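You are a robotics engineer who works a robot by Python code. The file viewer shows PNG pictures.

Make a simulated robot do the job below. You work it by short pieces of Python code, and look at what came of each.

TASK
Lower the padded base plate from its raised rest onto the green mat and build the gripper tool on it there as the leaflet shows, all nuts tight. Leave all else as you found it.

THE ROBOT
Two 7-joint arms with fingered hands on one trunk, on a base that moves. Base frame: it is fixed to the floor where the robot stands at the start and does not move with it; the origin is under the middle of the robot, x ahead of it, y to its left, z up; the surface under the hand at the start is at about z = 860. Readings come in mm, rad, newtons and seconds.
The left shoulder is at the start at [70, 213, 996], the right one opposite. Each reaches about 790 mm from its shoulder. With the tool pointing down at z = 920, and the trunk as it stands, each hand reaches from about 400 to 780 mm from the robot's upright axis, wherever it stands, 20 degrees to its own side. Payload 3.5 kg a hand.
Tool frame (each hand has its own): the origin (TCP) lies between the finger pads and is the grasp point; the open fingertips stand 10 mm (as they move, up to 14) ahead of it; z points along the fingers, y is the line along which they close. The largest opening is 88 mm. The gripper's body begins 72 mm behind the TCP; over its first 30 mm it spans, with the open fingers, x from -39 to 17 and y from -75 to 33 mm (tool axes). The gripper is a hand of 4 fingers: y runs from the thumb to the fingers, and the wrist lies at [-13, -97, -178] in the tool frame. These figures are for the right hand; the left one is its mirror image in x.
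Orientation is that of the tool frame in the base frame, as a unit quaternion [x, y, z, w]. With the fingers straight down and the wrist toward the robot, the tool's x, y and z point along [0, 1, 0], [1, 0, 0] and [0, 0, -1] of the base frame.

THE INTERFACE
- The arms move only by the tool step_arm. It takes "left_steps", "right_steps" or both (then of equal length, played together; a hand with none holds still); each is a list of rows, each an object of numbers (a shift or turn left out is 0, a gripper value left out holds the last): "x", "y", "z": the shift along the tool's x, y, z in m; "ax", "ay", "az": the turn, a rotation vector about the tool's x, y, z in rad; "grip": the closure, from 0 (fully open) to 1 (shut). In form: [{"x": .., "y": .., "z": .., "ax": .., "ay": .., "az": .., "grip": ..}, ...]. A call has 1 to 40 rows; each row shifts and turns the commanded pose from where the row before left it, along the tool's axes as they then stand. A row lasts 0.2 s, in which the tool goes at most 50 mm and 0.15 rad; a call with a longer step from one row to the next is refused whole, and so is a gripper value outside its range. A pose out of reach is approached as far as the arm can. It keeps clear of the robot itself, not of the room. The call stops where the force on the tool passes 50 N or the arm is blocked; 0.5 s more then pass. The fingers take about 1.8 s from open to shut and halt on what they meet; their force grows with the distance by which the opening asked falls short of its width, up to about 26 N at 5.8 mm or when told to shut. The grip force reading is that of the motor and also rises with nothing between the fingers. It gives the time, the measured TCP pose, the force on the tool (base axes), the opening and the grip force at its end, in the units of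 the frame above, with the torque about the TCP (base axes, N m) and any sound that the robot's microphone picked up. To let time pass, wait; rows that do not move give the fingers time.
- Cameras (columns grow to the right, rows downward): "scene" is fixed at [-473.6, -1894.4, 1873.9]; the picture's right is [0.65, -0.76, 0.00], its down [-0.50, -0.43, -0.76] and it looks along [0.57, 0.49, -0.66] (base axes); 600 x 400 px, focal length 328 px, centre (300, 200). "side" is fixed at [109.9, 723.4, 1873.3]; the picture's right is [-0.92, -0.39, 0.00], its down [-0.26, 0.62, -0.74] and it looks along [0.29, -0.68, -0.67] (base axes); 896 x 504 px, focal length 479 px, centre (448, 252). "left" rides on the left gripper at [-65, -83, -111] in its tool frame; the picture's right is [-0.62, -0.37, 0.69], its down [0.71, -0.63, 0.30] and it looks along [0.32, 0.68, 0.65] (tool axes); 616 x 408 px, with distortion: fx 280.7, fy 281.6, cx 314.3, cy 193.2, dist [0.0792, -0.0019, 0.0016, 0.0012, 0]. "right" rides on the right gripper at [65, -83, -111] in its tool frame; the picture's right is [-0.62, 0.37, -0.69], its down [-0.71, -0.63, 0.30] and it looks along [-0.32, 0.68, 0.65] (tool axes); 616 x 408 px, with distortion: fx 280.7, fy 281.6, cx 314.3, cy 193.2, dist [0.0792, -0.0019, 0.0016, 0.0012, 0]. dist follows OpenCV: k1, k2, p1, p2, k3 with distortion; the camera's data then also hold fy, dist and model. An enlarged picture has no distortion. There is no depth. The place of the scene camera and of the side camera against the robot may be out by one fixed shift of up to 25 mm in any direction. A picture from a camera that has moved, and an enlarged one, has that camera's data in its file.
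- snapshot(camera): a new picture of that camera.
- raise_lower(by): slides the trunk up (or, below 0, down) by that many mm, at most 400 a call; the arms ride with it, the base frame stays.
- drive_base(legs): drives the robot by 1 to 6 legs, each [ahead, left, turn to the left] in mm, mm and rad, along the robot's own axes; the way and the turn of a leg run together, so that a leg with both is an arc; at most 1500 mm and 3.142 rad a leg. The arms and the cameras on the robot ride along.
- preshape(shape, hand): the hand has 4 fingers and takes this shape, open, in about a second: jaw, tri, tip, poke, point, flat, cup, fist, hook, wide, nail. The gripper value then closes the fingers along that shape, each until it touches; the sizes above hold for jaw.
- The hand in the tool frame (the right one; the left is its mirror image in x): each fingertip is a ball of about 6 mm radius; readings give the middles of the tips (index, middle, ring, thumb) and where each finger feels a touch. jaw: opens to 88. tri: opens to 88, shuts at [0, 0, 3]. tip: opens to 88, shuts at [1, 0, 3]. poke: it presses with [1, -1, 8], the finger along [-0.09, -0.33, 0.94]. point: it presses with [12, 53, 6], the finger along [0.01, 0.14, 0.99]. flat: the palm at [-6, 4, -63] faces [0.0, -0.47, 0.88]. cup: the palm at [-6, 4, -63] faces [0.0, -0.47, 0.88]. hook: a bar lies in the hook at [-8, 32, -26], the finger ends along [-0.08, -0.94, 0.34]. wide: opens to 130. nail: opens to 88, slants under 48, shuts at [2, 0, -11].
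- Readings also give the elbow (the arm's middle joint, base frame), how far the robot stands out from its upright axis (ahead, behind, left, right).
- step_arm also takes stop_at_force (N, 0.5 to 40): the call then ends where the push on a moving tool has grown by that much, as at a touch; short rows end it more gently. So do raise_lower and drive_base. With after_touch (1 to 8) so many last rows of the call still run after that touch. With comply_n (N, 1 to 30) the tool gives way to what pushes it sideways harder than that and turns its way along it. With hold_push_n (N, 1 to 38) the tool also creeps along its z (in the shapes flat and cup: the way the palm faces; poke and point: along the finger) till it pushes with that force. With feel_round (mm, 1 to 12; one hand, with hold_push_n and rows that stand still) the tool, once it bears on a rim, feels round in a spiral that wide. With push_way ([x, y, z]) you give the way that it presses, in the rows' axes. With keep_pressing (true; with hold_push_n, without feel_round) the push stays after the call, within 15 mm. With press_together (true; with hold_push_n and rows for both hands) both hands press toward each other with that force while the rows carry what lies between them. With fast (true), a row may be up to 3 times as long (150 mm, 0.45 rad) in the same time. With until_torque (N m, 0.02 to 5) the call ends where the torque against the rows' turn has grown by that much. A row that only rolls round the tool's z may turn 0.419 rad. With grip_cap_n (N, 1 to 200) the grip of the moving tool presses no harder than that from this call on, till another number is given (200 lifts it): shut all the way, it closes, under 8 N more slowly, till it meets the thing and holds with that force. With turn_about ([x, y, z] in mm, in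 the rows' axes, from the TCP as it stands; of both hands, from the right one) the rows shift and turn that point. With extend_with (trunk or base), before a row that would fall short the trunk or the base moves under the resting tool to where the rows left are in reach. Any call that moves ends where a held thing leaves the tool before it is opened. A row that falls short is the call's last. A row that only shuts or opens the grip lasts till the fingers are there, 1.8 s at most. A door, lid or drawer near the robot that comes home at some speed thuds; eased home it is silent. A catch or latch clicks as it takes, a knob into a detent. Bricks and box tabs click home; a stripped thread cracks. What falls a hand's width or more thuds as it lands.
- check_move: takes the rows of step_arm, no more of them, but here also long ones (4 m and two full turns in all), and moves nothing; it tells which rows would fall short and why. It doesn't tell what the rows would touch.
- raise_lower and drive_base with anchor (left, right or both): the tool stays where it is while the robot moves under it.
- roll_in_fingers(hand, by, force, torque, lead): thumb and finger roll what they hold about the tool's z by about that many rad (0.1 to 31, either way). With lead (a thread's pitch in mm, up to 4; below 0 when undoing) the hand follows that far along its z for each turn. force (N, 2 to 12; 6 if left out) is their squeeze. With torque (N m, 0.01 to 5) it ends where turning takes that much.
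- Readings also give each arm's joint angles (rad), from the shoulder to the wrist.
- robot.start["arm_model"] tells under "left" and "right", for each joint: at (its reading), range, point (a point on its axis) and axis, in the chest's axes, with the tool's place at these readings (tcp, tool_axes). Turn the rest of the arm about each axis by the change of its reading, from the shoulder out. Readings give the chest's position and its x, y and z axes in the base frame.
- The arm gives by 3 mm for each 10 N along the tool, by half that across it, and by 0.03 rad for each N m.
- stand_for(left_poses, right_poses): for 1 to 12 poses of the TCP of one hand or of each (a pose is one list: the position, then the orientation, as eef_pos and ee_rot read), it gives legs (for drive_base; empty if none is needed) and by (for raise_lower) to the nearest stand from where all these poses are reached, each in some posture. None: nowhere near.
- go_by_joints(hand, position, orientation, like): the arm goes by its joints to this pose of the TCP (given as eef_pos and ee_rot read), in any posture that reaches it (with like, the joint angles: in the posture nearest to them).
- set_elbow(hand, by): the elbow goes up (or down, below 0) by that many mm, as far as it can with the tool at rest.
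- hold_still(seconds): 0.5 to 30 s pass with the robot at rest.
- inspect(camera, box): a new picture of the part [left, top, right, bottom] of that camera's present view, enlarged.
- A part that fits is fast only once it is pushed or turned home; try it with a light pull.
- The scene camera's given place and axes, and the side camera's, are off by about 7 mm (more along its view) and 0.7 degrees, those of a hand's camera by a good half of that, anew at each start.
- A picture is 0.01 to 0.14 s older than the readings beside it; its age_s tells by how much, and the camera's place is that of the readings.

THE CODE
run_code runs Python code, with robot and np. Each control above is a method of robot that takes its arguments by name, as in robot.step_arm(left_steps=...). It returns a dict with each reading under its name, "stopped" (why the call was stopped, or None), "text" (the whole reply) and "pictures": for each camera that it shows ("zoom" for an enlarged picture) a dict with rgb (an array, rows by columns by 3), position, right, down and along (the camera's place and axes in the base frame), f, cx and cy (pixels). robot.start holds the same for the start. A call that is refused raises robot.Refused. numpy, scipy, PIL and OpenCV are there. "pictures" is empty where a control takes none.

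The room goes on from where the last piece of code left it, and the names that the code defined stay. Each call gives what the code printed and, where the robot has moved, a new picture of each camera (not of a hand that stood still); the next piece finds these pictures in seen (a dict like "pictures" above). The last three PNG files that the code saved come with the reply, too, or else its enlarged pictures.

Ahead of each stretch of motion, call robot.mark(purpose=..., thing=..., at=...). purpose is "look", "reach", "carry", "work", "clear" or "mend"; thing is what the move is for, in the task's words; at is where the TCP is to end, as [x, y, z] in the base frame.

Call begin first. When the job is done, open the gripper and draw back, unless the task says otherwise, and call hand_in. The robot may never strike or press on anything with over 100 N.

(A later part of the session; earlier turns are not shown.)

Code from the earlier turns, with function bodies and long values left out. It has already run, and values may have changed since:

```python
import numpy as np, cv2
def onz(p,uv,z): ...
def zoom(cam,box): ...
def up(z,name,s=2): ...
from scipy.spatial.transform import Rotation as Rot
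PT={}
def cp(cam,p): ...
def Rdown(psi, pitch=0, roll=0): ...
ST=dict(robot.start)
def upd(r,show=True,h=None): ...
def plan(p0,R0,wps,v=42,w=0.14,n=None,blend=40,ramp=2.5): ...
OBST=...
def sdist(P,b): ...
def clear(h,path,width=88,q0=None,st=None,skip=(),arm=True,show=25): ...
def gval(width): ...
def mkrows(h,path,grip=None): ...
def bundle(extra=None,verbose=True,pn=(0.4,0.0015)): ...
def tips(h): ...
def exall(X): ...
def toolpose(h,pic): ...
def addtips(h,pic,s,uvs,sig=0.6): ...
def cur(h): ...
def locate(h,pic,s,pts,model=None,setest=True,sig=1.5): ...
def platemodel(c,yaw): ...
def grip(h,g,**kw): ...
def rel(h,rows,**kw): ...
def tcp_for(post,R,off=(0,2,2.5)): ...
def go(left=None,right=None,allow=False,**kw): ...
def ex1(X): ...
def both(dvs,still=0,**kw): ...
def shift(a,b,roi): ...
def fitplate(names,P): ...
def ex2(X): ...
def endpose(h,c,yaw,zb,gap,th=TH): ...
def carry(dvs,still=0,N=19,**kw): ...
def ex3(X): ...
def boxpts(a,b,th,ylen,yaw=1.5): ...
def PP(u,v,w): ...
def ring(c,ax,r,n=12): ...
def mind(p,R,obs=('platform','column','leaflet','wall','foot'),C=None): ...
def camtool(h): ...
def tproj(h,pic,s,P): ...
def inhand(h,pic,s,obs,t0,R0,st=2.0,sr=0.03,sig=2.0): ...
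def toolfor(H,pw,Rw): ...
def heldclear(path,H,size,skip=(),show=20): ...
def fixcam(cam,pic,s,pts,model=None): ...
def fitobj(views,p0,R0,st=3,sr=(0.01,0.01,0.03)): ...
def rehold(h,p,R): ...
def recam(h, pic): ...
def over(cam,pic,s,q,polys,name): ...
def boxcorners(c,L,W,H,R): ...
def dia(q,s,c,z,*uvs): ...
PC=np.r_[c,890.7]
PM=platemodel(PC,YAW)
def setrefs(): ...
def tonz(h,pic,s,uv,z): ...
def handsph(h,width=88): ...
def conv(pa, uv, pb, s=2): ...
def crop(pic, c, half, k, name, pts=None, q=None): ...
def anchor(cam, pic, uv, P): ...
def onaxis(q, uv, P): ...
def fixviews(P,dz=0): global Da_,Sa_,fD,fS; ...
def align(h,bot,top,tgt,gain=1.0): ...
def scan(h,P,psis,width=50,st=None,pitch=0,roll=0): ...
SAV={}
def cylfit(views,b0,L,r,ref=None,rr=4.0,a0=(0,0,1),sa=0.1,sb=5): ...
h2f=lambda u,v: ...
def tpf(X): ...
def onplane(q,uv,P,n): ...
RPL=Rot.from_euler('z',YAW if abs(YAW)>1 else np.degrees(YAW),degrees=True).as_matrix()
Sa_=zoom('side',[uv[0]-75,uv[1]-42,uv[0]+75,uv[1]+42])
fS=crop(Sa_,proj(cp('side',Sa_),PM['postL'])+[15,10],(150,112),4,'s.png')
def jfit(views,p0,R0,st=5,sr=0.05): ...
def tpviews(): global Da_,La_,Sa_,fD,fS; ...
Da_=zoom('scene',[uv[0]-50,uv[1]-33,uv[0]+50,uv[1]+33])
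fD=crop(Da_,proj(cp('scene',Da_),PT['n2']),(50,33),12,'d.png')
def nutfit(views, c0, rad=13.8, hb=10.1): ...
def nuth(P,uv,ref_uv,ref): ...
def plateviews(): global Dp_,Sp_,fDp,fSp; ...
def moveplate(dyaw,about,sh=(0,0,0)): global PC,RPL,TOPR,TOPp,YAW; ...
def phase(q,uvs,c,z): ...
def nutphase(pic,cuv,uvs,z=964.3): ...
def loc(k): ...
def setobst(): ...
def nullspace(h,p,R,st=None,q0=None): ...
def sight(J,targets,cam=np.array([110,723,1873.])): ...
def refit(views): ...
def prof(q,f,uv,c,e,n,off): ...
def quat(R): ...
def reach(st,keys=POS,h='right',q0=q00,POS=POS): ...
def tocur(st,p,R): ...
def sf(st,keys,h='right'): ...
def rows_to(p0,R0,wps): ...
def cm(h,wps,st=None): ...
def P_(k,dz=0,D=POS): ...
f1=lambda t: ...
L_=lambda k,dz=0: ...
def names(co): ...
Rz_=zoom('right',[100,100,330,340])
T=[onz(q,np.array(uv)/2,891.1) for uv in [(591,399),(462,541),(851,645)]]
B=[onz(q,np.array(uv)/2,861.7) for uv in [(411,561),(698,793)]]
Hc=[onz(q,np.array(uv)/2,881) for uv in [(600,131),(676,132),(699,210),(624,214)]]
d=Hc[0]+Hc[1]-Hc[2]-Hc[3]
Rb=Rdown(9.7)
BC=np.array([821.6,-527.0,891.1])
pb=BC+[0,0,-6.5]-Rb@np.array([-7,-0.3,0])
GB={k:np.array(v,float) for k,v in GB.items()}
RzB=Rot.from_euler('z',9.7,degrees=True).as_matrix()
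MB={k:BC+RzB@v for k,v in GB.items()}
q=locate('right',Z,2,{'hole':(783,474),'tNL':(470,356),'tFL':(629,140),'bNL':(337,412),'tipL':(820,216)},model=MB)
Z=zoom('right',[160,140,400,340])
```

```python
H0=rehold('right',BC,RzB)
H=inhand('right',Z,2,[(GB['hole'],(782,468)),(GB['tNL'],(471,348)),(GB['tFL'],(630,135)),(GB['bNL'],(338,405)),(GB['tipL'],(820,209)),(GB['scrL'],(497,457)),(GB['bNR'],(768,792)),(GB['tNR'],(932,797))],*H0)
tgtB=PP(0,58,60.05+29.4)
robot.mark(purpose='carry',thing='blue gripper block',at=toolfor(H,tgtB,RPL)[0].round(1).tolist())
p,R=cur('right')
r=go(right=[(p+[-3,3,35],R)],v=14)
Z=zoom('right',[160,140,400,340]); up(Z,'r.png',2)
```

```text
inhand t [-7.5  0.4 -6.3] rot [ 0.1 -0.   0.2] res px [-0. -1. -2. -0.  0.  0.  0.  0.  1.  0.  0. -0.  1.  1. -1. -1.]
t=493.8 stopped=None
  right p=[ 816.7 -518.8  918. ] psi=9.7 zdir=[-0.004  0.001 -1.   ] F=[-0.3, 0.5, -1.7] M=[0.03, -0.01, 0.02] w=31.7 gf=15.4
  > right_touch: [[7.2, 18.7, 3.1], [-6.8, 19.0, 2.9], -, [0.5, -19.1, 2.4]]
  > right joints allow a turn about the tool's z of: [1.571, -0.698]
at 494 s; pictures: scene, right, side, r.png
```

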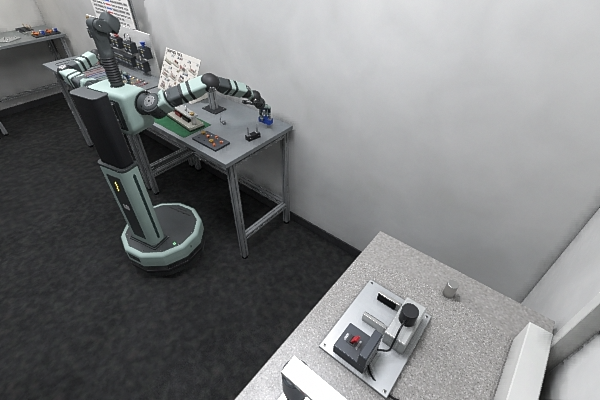

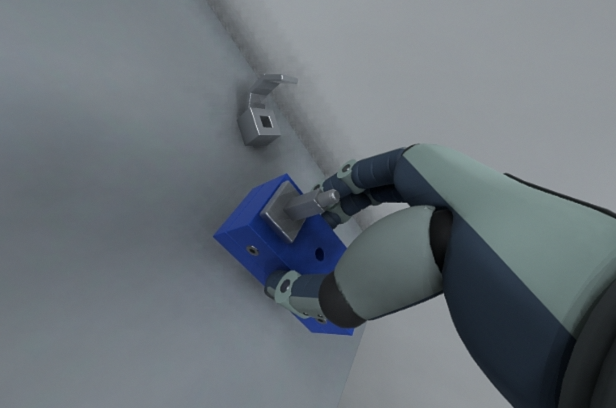

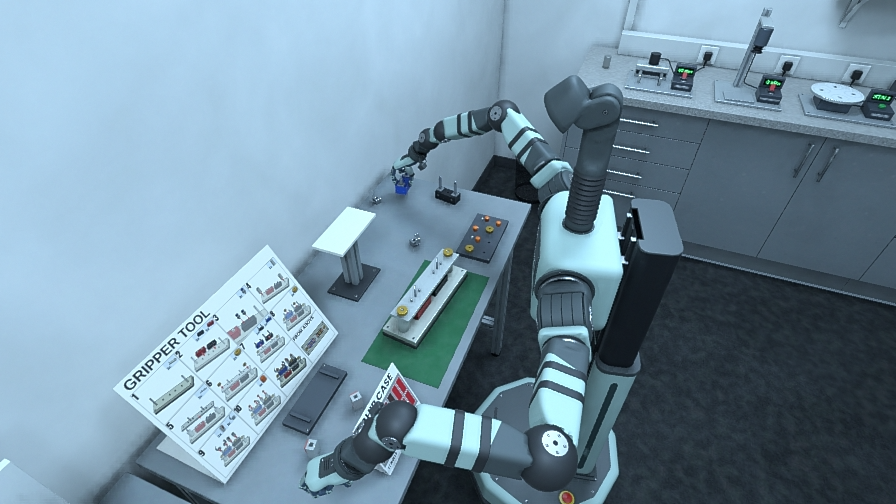

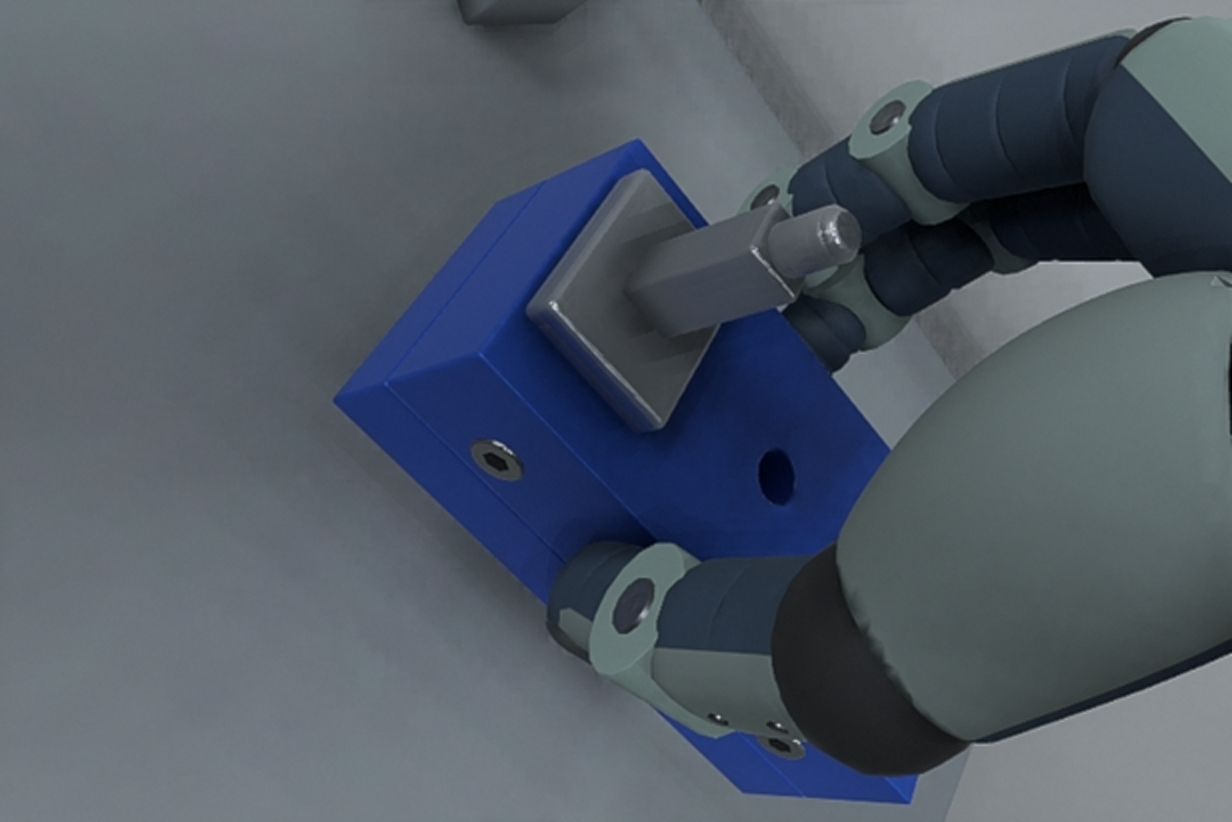

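```python
H=inhand('right',Z,2,[(GB['hole'],(776,477)),(GB['tNL'],(481,353)),(GB['tFL'],(639,139)),(GB['bNL'],(333,400)),(GB['tipL'],(843,232)),(GB['scrL'],(497,460)),(GB['bNR'],(743,791)),(GB['tNR'],(909,803))],*H0,sr=0.2)
r=upd(robot.step_arm(right_steps=[dict(grip=gval(24))]*2,grip_cap_n=24),True,'right')
Z=zoom('right',[160,140,400,340]); up(Z,'r.png',2)
```

```text
inhand t [-8.2 -0.2 -5.2] rot [0.2 3.8 0.1] res px [ 0. -1. -1.  1.  1. -0.  1.  0.  0. -0.  0.  0. -1.  1. -0. -0.]
t=494.3 stopped=None
  right p=[ 816.8 -518.8  917.9] psi=9.7 zdir=[-0.004  0.001 -1.   ] F=[0.1, -0.2, -3.2] M=[0.0, 0.03, 0.03] w=29.2 gf=24.4
  > left_mean force: [-0.16, 0.08, 0.41]
  > right_mean force: [0.03, 0.27, -2.27]
  > right_touch: [[7.7, 18.7, 2.7], [-6.6, 19.1, 2.8], -, [1.2, -18.6, 1.7]]
  > right joints allow a turn about the tool's z of: [1.571, -0.698]
at 494 s; pictures: scene, side, r.png
```

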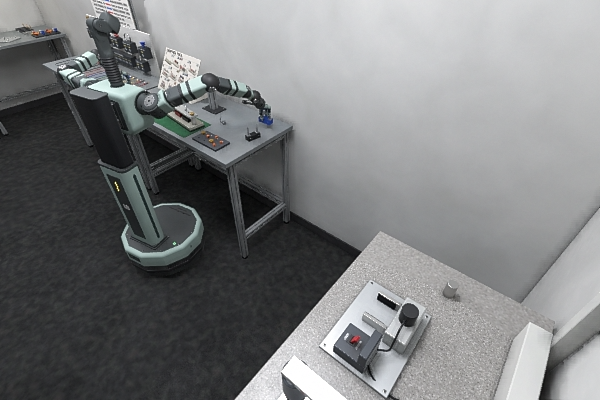

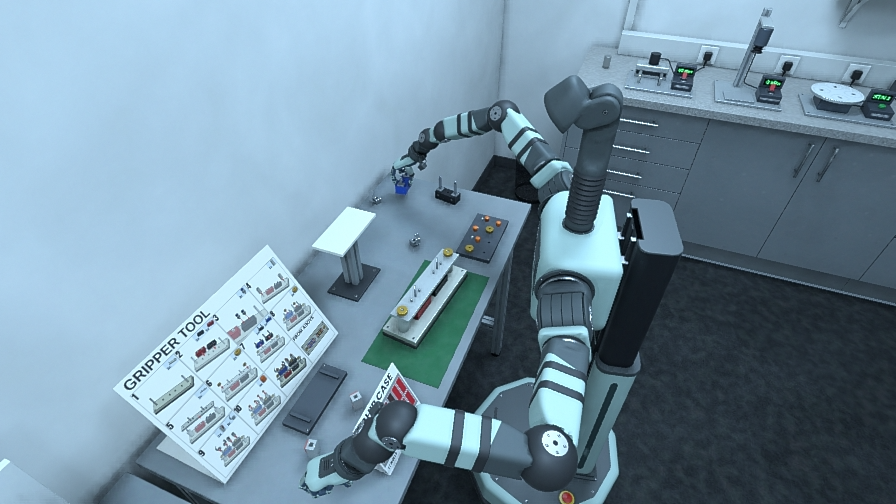

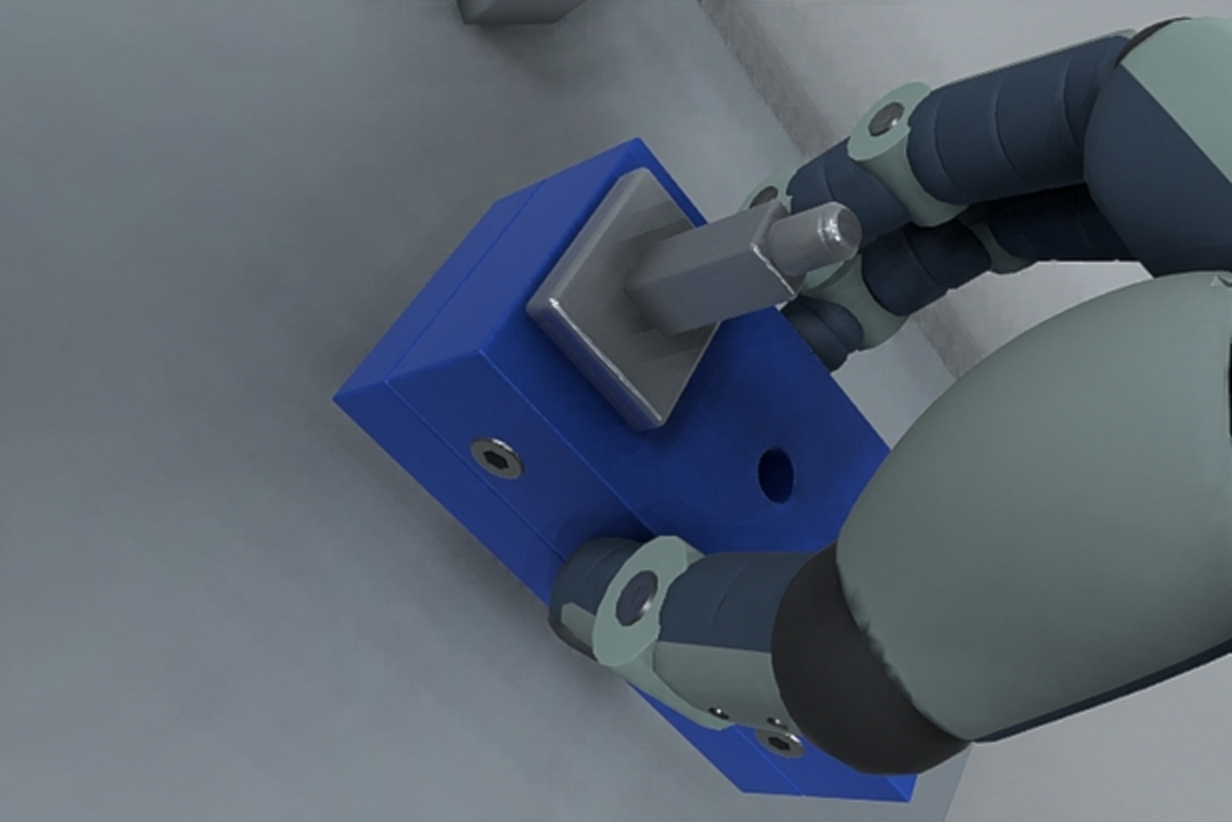

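```python
H=inhand('right',Z,2,[(GB['hole'],(776,475)),(GB['tNL'],(481,351)),(GB['tFL'],(638,138)),(GB['bNL'],(333,398)),(GB['tipL'],(843,229)),(GB['scrL'],(497,458)),(GB['bNR'],(743,790)),(GB['tNR'],(909,801))],*H0,sr=0.2)
pt,Rt=toolfor(H,PP(0,58,103+6+29.4),RPL); print(pt)
for k in('blueG','blt1','blt2'): OBST.pop(k,None)
p,R=cur('right')
W=[(np.array([760,-470,990.]),R,60),(np.array([600,-270,1050.]),Rt,120),(pt+[8,-25,24],Rt,25),(pt,Rt)]
path=plan(p,R,W,v=34); print(len(path)); clear('right',path,38); heldclear(path,(H[0]+H[1]@[0,0,-29.4],H[1]),(37.7,83.4,30))
r=go(right=W,v=34)
Z=zoom('right',[130,140,400,360]); up(Z,'r.png',2)
fixviews(PP(0,58,100))
```

```text
inhand t [-8.1 -0.  -5.1] rot [0.4 3.8 0.1] res px [ 0. -1. -1.  0.  1. -1.  1.  1.  0. -0.  0.  0. -1.  1. -0. -0.]
[ 528.10759364  -18.01456425 1023.46353096]
21
right ikerr 0.1 {}
held {'studL': (8, 20)}
t=500.5 stopped=None
  right p=[ 528.3  -21.2 1021.7] psi=-4.4 zdir=[ 0.003 -0.062 -0.998] F=[0.1, 0.8, -2.4] M=[0.01, -0.03, 0.0] w=28.2 gf=18.1
  > right_touch: [[6.6, 18.8, 3.4], [-8.0, 18.3, 3.5], -, [0.3, -19.7, 3.0]]
  > right joints allow a turn about the tool's z of: [0.0, -3.665]
at 500 s; pictures: scene, right, side, r.png, s.png, d.png
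```

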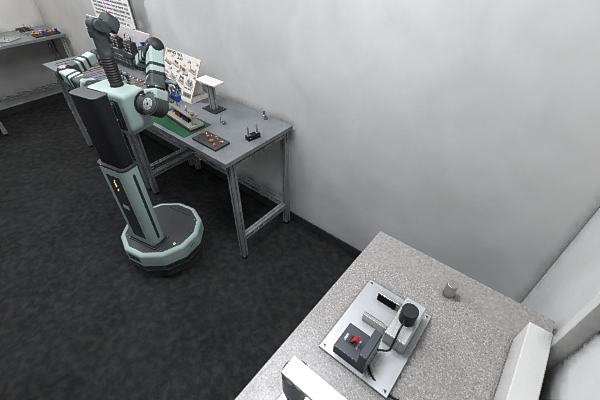

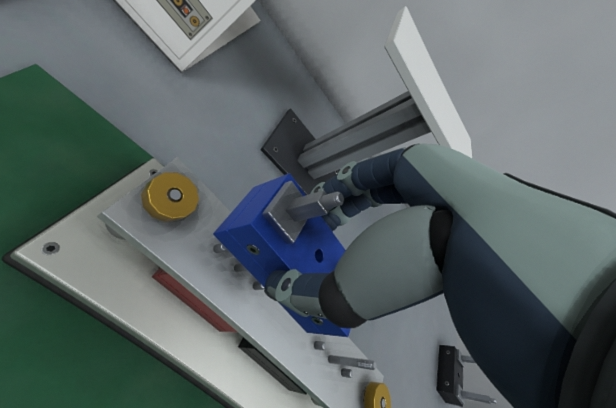

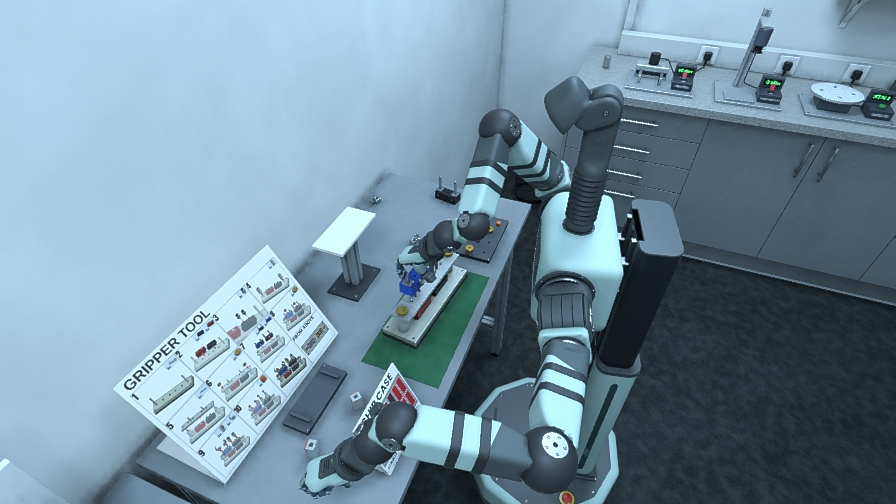

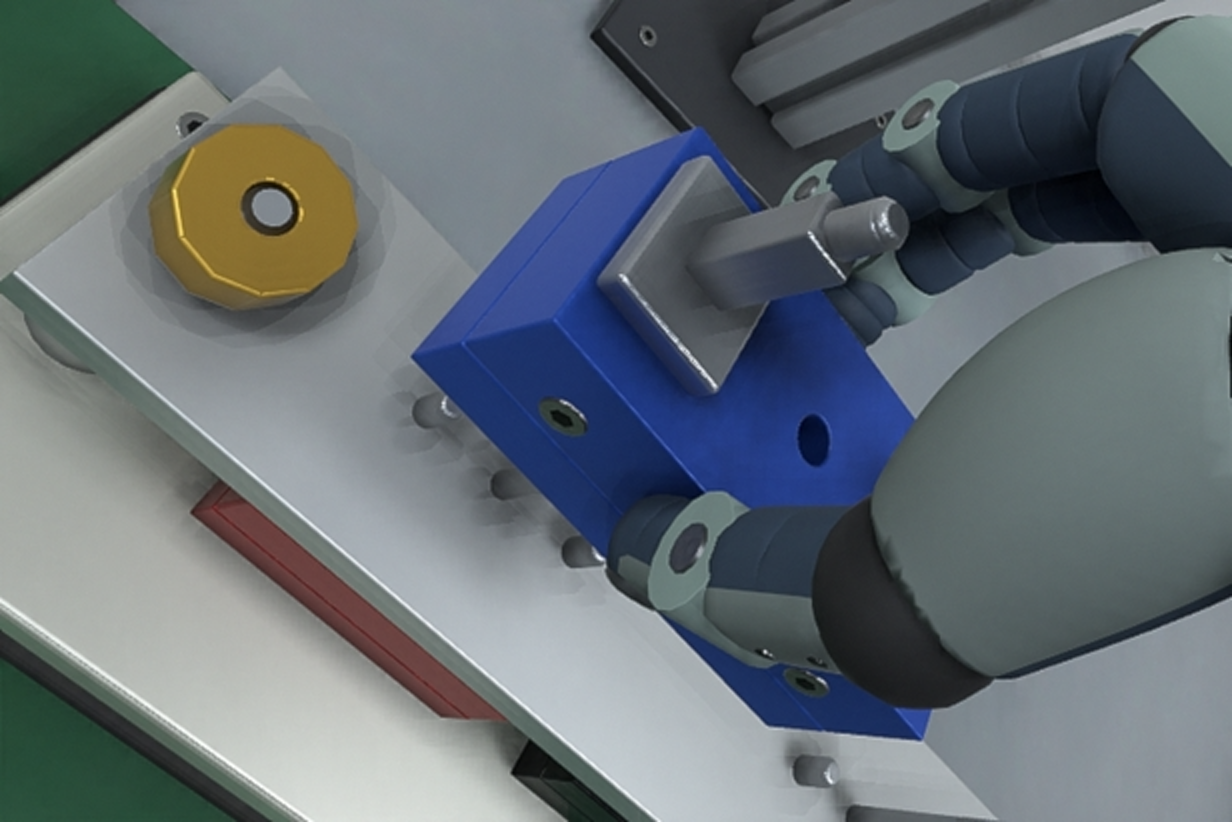

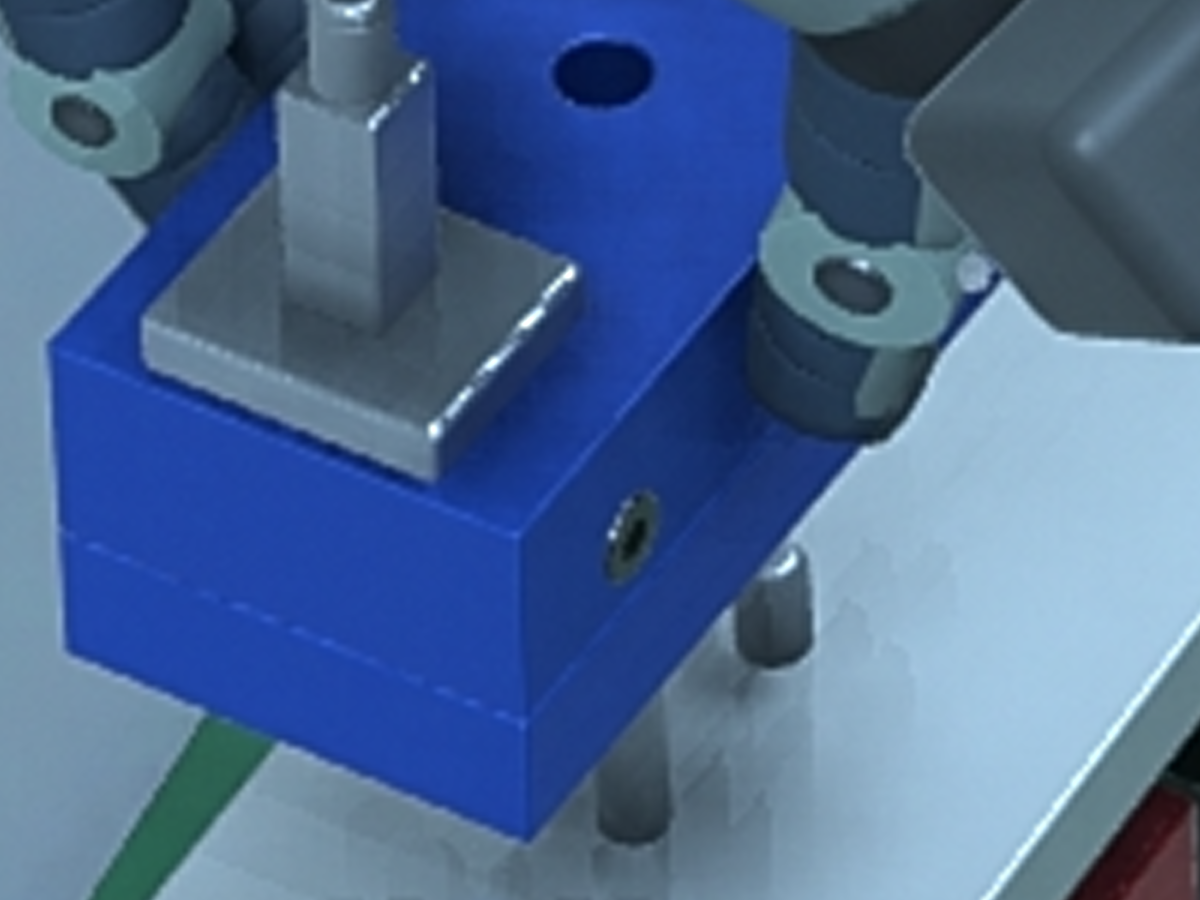

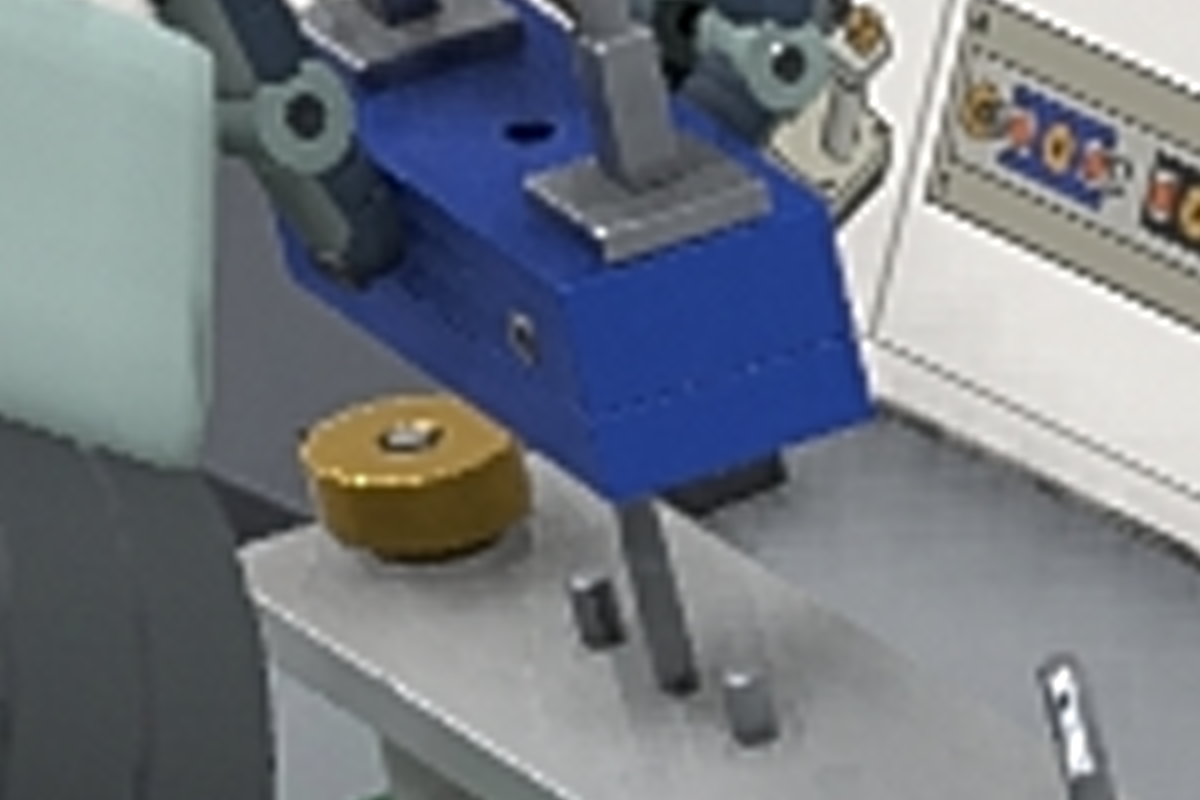

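```python
for k in('TtsL','TtsR'): print(loc(k)); PM[k]=PM[k]+[0,0,0.8]
print([ (k,loc(k).round(2).tolist()) for k in('TdA','TdB','TdC','TdD','postL','postR','TNL','TFL','TNR','TFR')])
def OB(d,M=GB): return [(M[k],uv) for k,uv in d.items()]
def base(k): return PM[k]*[1,1,0]+[0,0,950.75]
VS=(cp('side',Sa_),fS,OB({'tFL':(48,344),'tNL':(522,535),'bNL':(529,840),'bFL':(66,651),'hole':(603,73),'scrL':(632,535)}),[(base('TtsL'),(634,821)),(base('TdB'),(776,644))],0.25,1.5,0.001)
VD=(cp('scene',Da_),fD,OB({'tNR':(563,293),'tFR':(828,205),'bNR':(616,502),'bFR':(873,415),'hole':(529,131),'bNL':(294,279)}),[('postL',(410,436)),('TdA',(590,577)),('TdB',(742,676)),('TtsR',(1056,664)),('TNL',(238,553))],0.35,1.5,0.001)
VH=(cp('right',Z),h2f,OB({'hole':(814,440),'tNL':(553,318),'tFL':(699,127),'bNL':(412,357),'tipL':(889,223),'scrL':(563,416),'bNR':(769,725),'tNR':(922,740)}),[('postL',(271,208)),('TNL',(16,271)),('TFL',(280,67)),('TdA',(449,408)),('TdC',(828,772))],0.25,3,0.004)
pw,Rw=jfit([VS,VD,VH],PP(0,58,138.4),RPL.copy())
print('bottom',(RPL.T@(pw+Rw@[0,0,-29.4]-PC)).round(2)); print(ST['right_joint angles'])
```

```text
[-1.0000e-01  5.7750e+01  1.0155e+02]
[-1.0000e-01 -5.8250e+01  1.0155e+02]
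[('TdA', [-0.1, 77.75, 68.85]), ('TdB', [-0.1, 37.75, 68.85]), ('TdC', [-0.1, -38.25, 68.85]), ('TdD', [-0.1, -78.25, 68.85]), ('postL', [-0.0, 121.6, 73.7]), ('postR', [0.0, -121.6, 73.7]), ('TNL', [-26.8, 137.35, 60.05]), ('TFL', [26.6, 137.35, 60.05]), ('TNR', [-26.8, -137.85, 60.05]), ('TFR', [26.6, -137.85, 60.05])]
   view 0 [ 0.  -0.1 -0.1  0.1  0.2  0.1  0.1 -0.2  0.1 -0.   0.1  0.3 -0.1 -0.
 -0.2 -0.2] shift [-0.3  0.2 -0.6] [ 0.01 -0.02  0.  ]
   view 1 [-0.1 -0.7  0.4 -0.5 -0.3  0.1  0.8 -0.   0.6  0.   0.  -0.2  1.2  0.4
  0.2  0.   0.3 -0.4  1.  -0.  -4.   1.3] shift [ 0.7 -2.4  1.5] [-0.01  0.02  0.07]
   view 2 [-0.2 -0.   0.   0.2  0.1  0.1 -0.1  0.   0.2 -0.3 -0.1  0.1 -0.4  0.1
 -0.1  0.   0.3  0.2 -0.3  0.1 -0.2  0.1  0.4 -0.6  0.3 -0. ] shift [-1.2  0.4  0.5] [-0.11 -0.25  0.12]
obj in plate frame [ -1.66  57.   137.06] rot vs R0 (world axes) deg [ 2.42 -0.52 -0.52] sd [0.17 0.18 0.19] [0.16 0.23 0.15]
bottom [ -1.48  58.26 107.69]
[2.527, -0.239, 1.133, 1.859, 1.204, -0.284, 0.675]
at 500 s; pictures: none, as the robot has not moved
```

```python
VD=(VD[0],VD[1],VD[2],VD[3][:-1])+VD[4:]
pw,Rw=jfit([VS,VD,VH],PP(0,58,138.4),RPL.copy())
print('bottom',(RPL.T@(pw+Rw@[0,0,-29.4]-PC)).round(2))
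H=rehold('right',pw,Rw); print(H[0],np.degrees(Rot.from_matrix(H[1]@H0[1].T).as_rotvec()))
pt,Rt=toolfor(H,PP(-0.1,57.75,102.35+1.5+29.4),RPL); print(pt-cur('right')[0])
print(f1(cm('right',[(pt,Rt),(pt-[0,0,46],Rt)])))
```

```text
view 0 [-0.  -0.1 -0.1  0.1  0.1  0.1  0.  -0.3 -0.  -0.1  0.   0.3  0.1  0.1
 -0.1 -0.1] shift [-0.   0.4 -0.2] [ 0.01 -0.   -0.  ]
   view 1 [-0.2 -0.6  0.2 -0.5 -0.4  0.2  0.6  0.1  0.3  0.2 -0.3  0.   0.4  0.6
 -0.5  0.2 -0.4 -0.2  0.3  0. ] shift [ 0.1 -0.4  0.5] [-0.01  0.01  0.01]
   view 2 [-0.2 -0.1  0.1  0.2  0.2  0.1  0.   0.   0.1 -0.2 -0.1  0.1 -0.3 -0.
 -0.1 -0.1  0.2  0.2 -0.4  0.1 -0.2  0.   0.3 -0.6  0.2  0.1] shift [-0.8  0.1  0.8] [-0.06 -0.11  0.18]
obj in plate frame [ -1.18  56.76 136.88] rot vs R0 (world axes) deg [ 2.36 -0.53 -0.43] sd [0.17 0.19 0.2 ] [0.16 0.23 0.16]
bottom [ -1.    57.99 107.5 ]
[-9.19979678 -1.21516103 -3.54210734] [0.08742947 6.1757506  0.57158565]
[ 1.04693765  0.73546193 -4.00489602]
every row is in reach
at 500 s; pictures: scene, side
```

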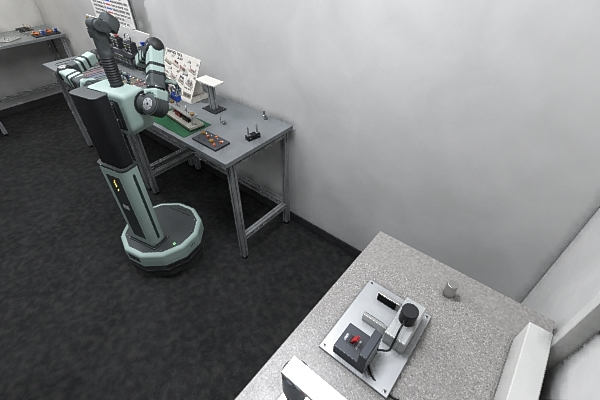

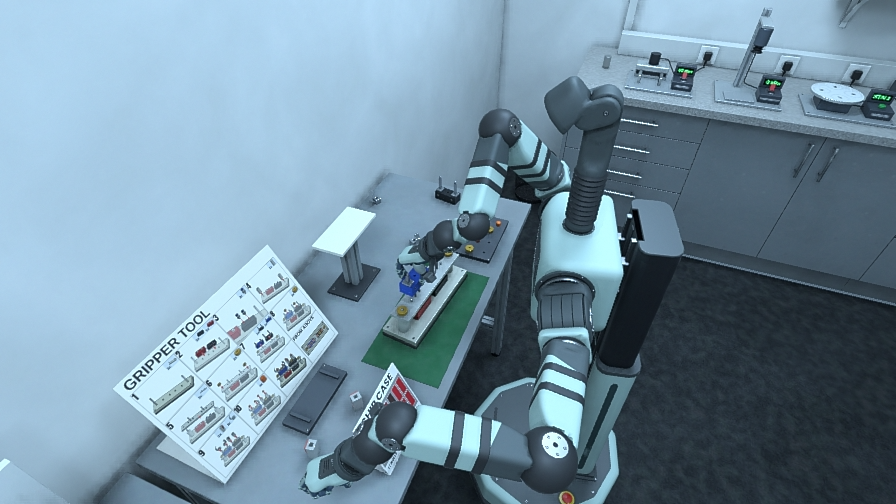

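```python
Rw2=Rot.from_rotvec(RPL[:,0]*np.radians(-0.5)).as_matrix()@RPL
pt,Rt=toolfor(H,PP(-0.1,57.75,102.35+2.0)+Rw2@[0,0,29.4],Rw2)
r=go(right=[(pt,Rt,1),(pt-[0,0,18],Rt)],v=2.2,w=0.02,stop_at_force=3,allow=True)
Z=zoom('right',[130,140,400,360]); up(Z,'r.png',2)
fixviews(PP(0,58,90))
```

```text
t=503.5 stopped=None
  right p=[ 529.5  -20.  1000.5] psi=-4.3 zdir=[-0.008 -0.111 -0.994] F=[-1.2, -0.3, -2.7] M=[-0.01, 0.02, 0.01] w=28.2 gf=18.6
  > right_touch: [[7.1, 17.7, 4.5], [-6.6, 18.2, 2.3], -, [0.1, -20.6, 2.7]]
  > right joints allow a turn about the tool's z of: [0.0, -3.491]
at 504 s; pictures: scene, right, side, r.png, s.png, d.png
```

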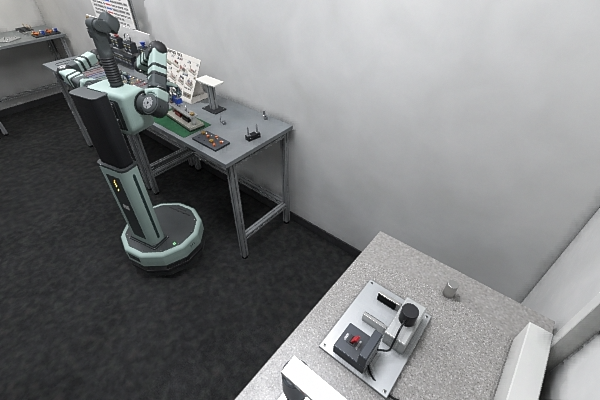

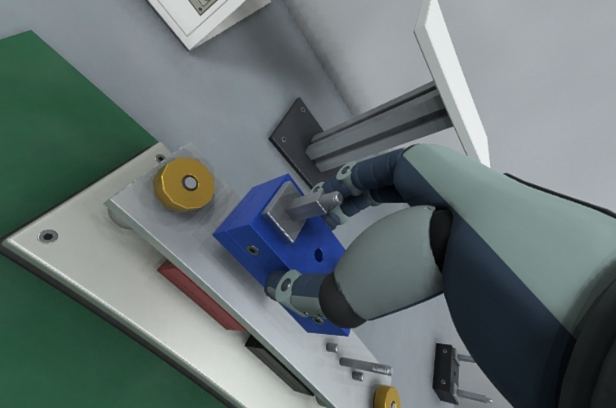

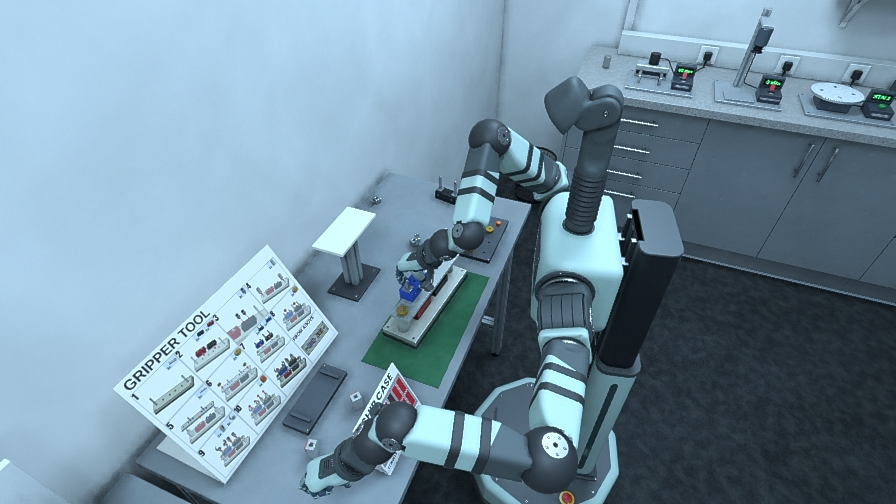

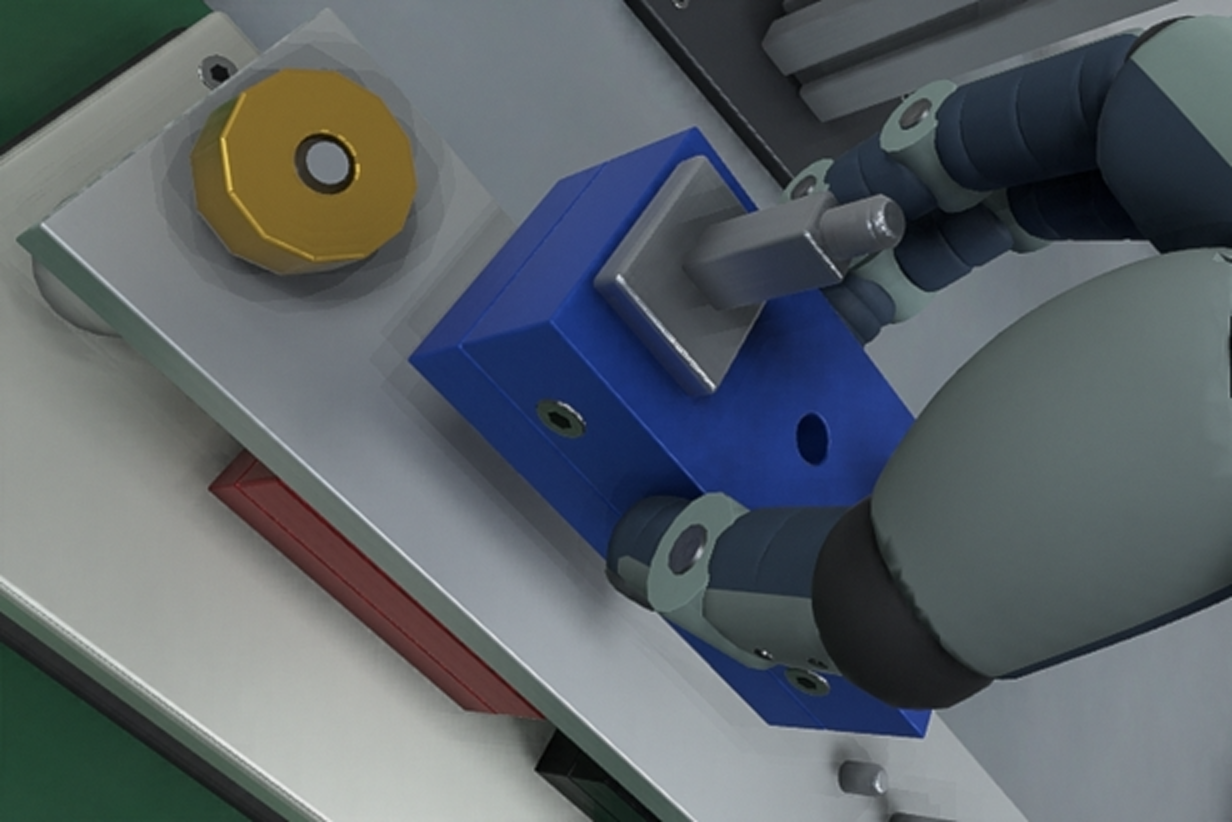

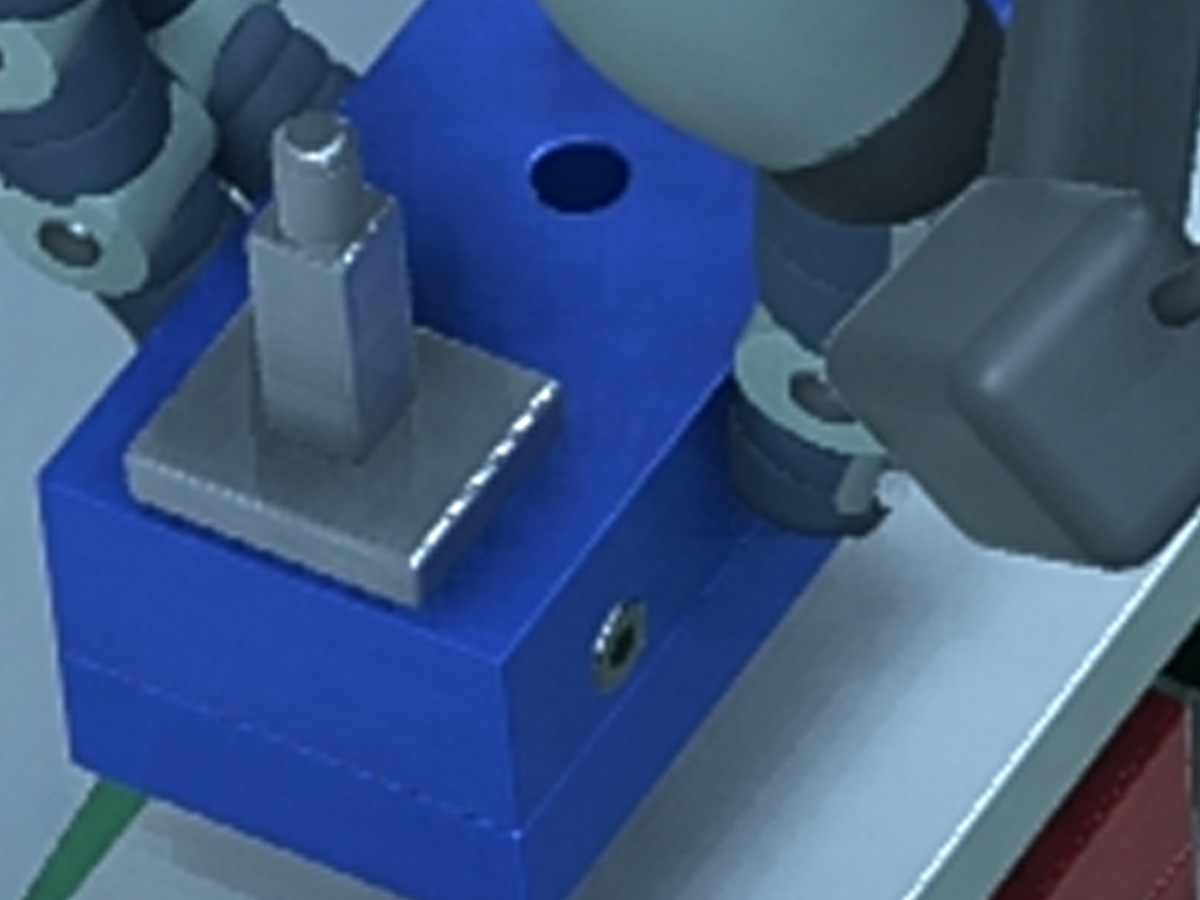

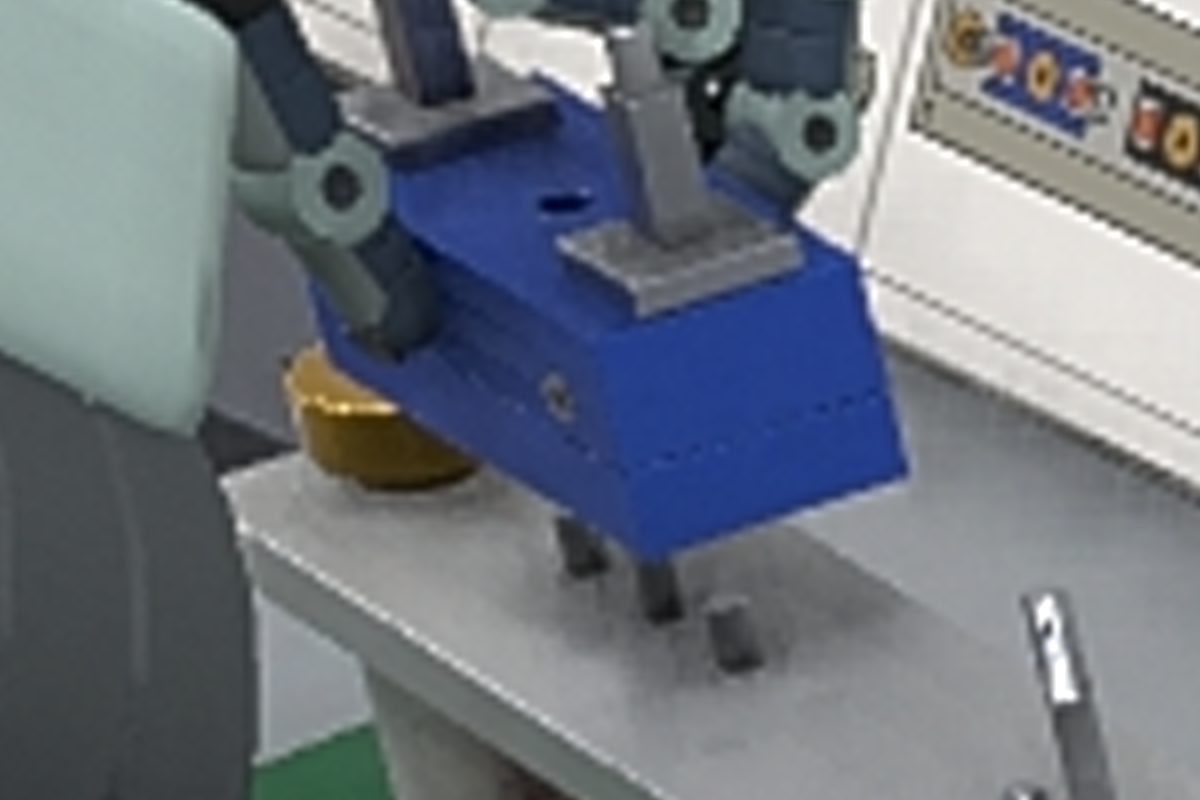

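```python
VS=(cp('side',Sa_),fS,OB({'tFL':(39,481),'tNL':(501,663),'bFL':(73,761),'hole':(579,176),'scrL':(619,645),'tipL':(312,131)}),[],0.25,0.4,0.0003)
VD=(cp('scene',Da_),fD,OB({'tNR':(600,344),'tFR':(856,257),'bNR':(650,565),'bFR':(908,476),'hole':(564,202),'tipR':(626,35)}),[('TdB',(727,602)),('TtsR',(1042,598))],0.35,1.5,0.001)
VH=(cp('right',Z),h2f,OB({'hole':(813,438),'tNL':(550,321),'tFL':(696,127),'bNL':(408,359),'tipL':(886,221),'scrL':(561,419),'bNR':(771,724),'tNR':(925,737)}),[('postL',(326,162)),('TNL',(41,224)),('TFL',(329,8)),('TdC',(878,781)),('p_BL',(218,73))],0.25,3,0.004)
pw,Rw=jfit([VS,VD,VH],PP(0,58,116),RPL.copy())
print('bottom',(RPL.T@(pw+Rw@[0,0,-29.4]-PC)).round(2))
```

```text
view 0 [-0.2 -0.3  0.2 -0.2 -0.1  0.  -0.  -0.   0.1  0.1  0.1  0.5] shift [-0.   0.1 -0.1] [0.01 0.   0.  ]
   view 1 [-0.7 -0.1  0.5  0.2 -0.2 -0.4  0.4 -0.   0.1  0.5  0.1 -0.5 -0.5  0.5
  0.2 -0.2] shift [ 0.  -0.2  0.5] [0.01 0.01 0.  ]
   view 2 [-0.1  0.   0.   0.2  0.  -0.1  0.1  0.2  0.3 -0.2 -0.1  0.  -0.2 -0.
 -0.1  0.   0.1  0.2 -0.3 -0.2 -0.2 -0.2  0.1 -0.2  0.3  0.2] shift [ 0.  -0.5  0.6] [-0.04 -0.06  0.04]
obj in plate frame [  0.85  57.51 116.98] rot vs R0 (world axes) deg [-0.61  0.61  0.18] sd [0.21 0.24 0.26] [0.18 0.19 0.17]
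bottom [ 0.56 57.17 87.59]
at 504 s; pictures: none, as the robot has not moved
```

```python
H=rehold('right',pw,Rw)
pt,Rt=toolfor(H,PP(-0.1,57.75,108),RPL)
r=go(right=[(pt,Rt,3),(pt-[0,0,21],Rt)],v=2.5,w=0.02,stop_at_force=5,allow=True)
Z=zoom('right',[130,140,400,360]); up(Z,'r.png',2)
fixviews(PP(0,58,72))
```

```text
t=506.9 stopped=stopped in row 14 (right hand): the force on the tool changed by as much as was asked; the commanded pose now lies on the row's line, as far along as the tool got
  right p=[528.4 -21.  974.2] psi=-4.4 zdir=[ 0.002 -0.105 -0.995] F=[0.2, -0.7, 0.7] M=[0.01, 0.0, -0.02] w=28.3 gf=19.1
  > right_touch: [[7.3, 18.1, 4.3], [-6.8, 18.7, 2.9], -, [-0.2, -20.6, 1.9]]
  > right joints allow a turn about the tool's z of: [0.0, -3.491]
  > stopped in row 14 (right hand): the force on the tool changed by as much as was asked; the commanded pose now lies on the row's line, as far along as the tool got
  est reset [ 0.1 -4.3  2.2]
at 507 s; pictures: scene, right, side, r.png, s.png, d.png
```

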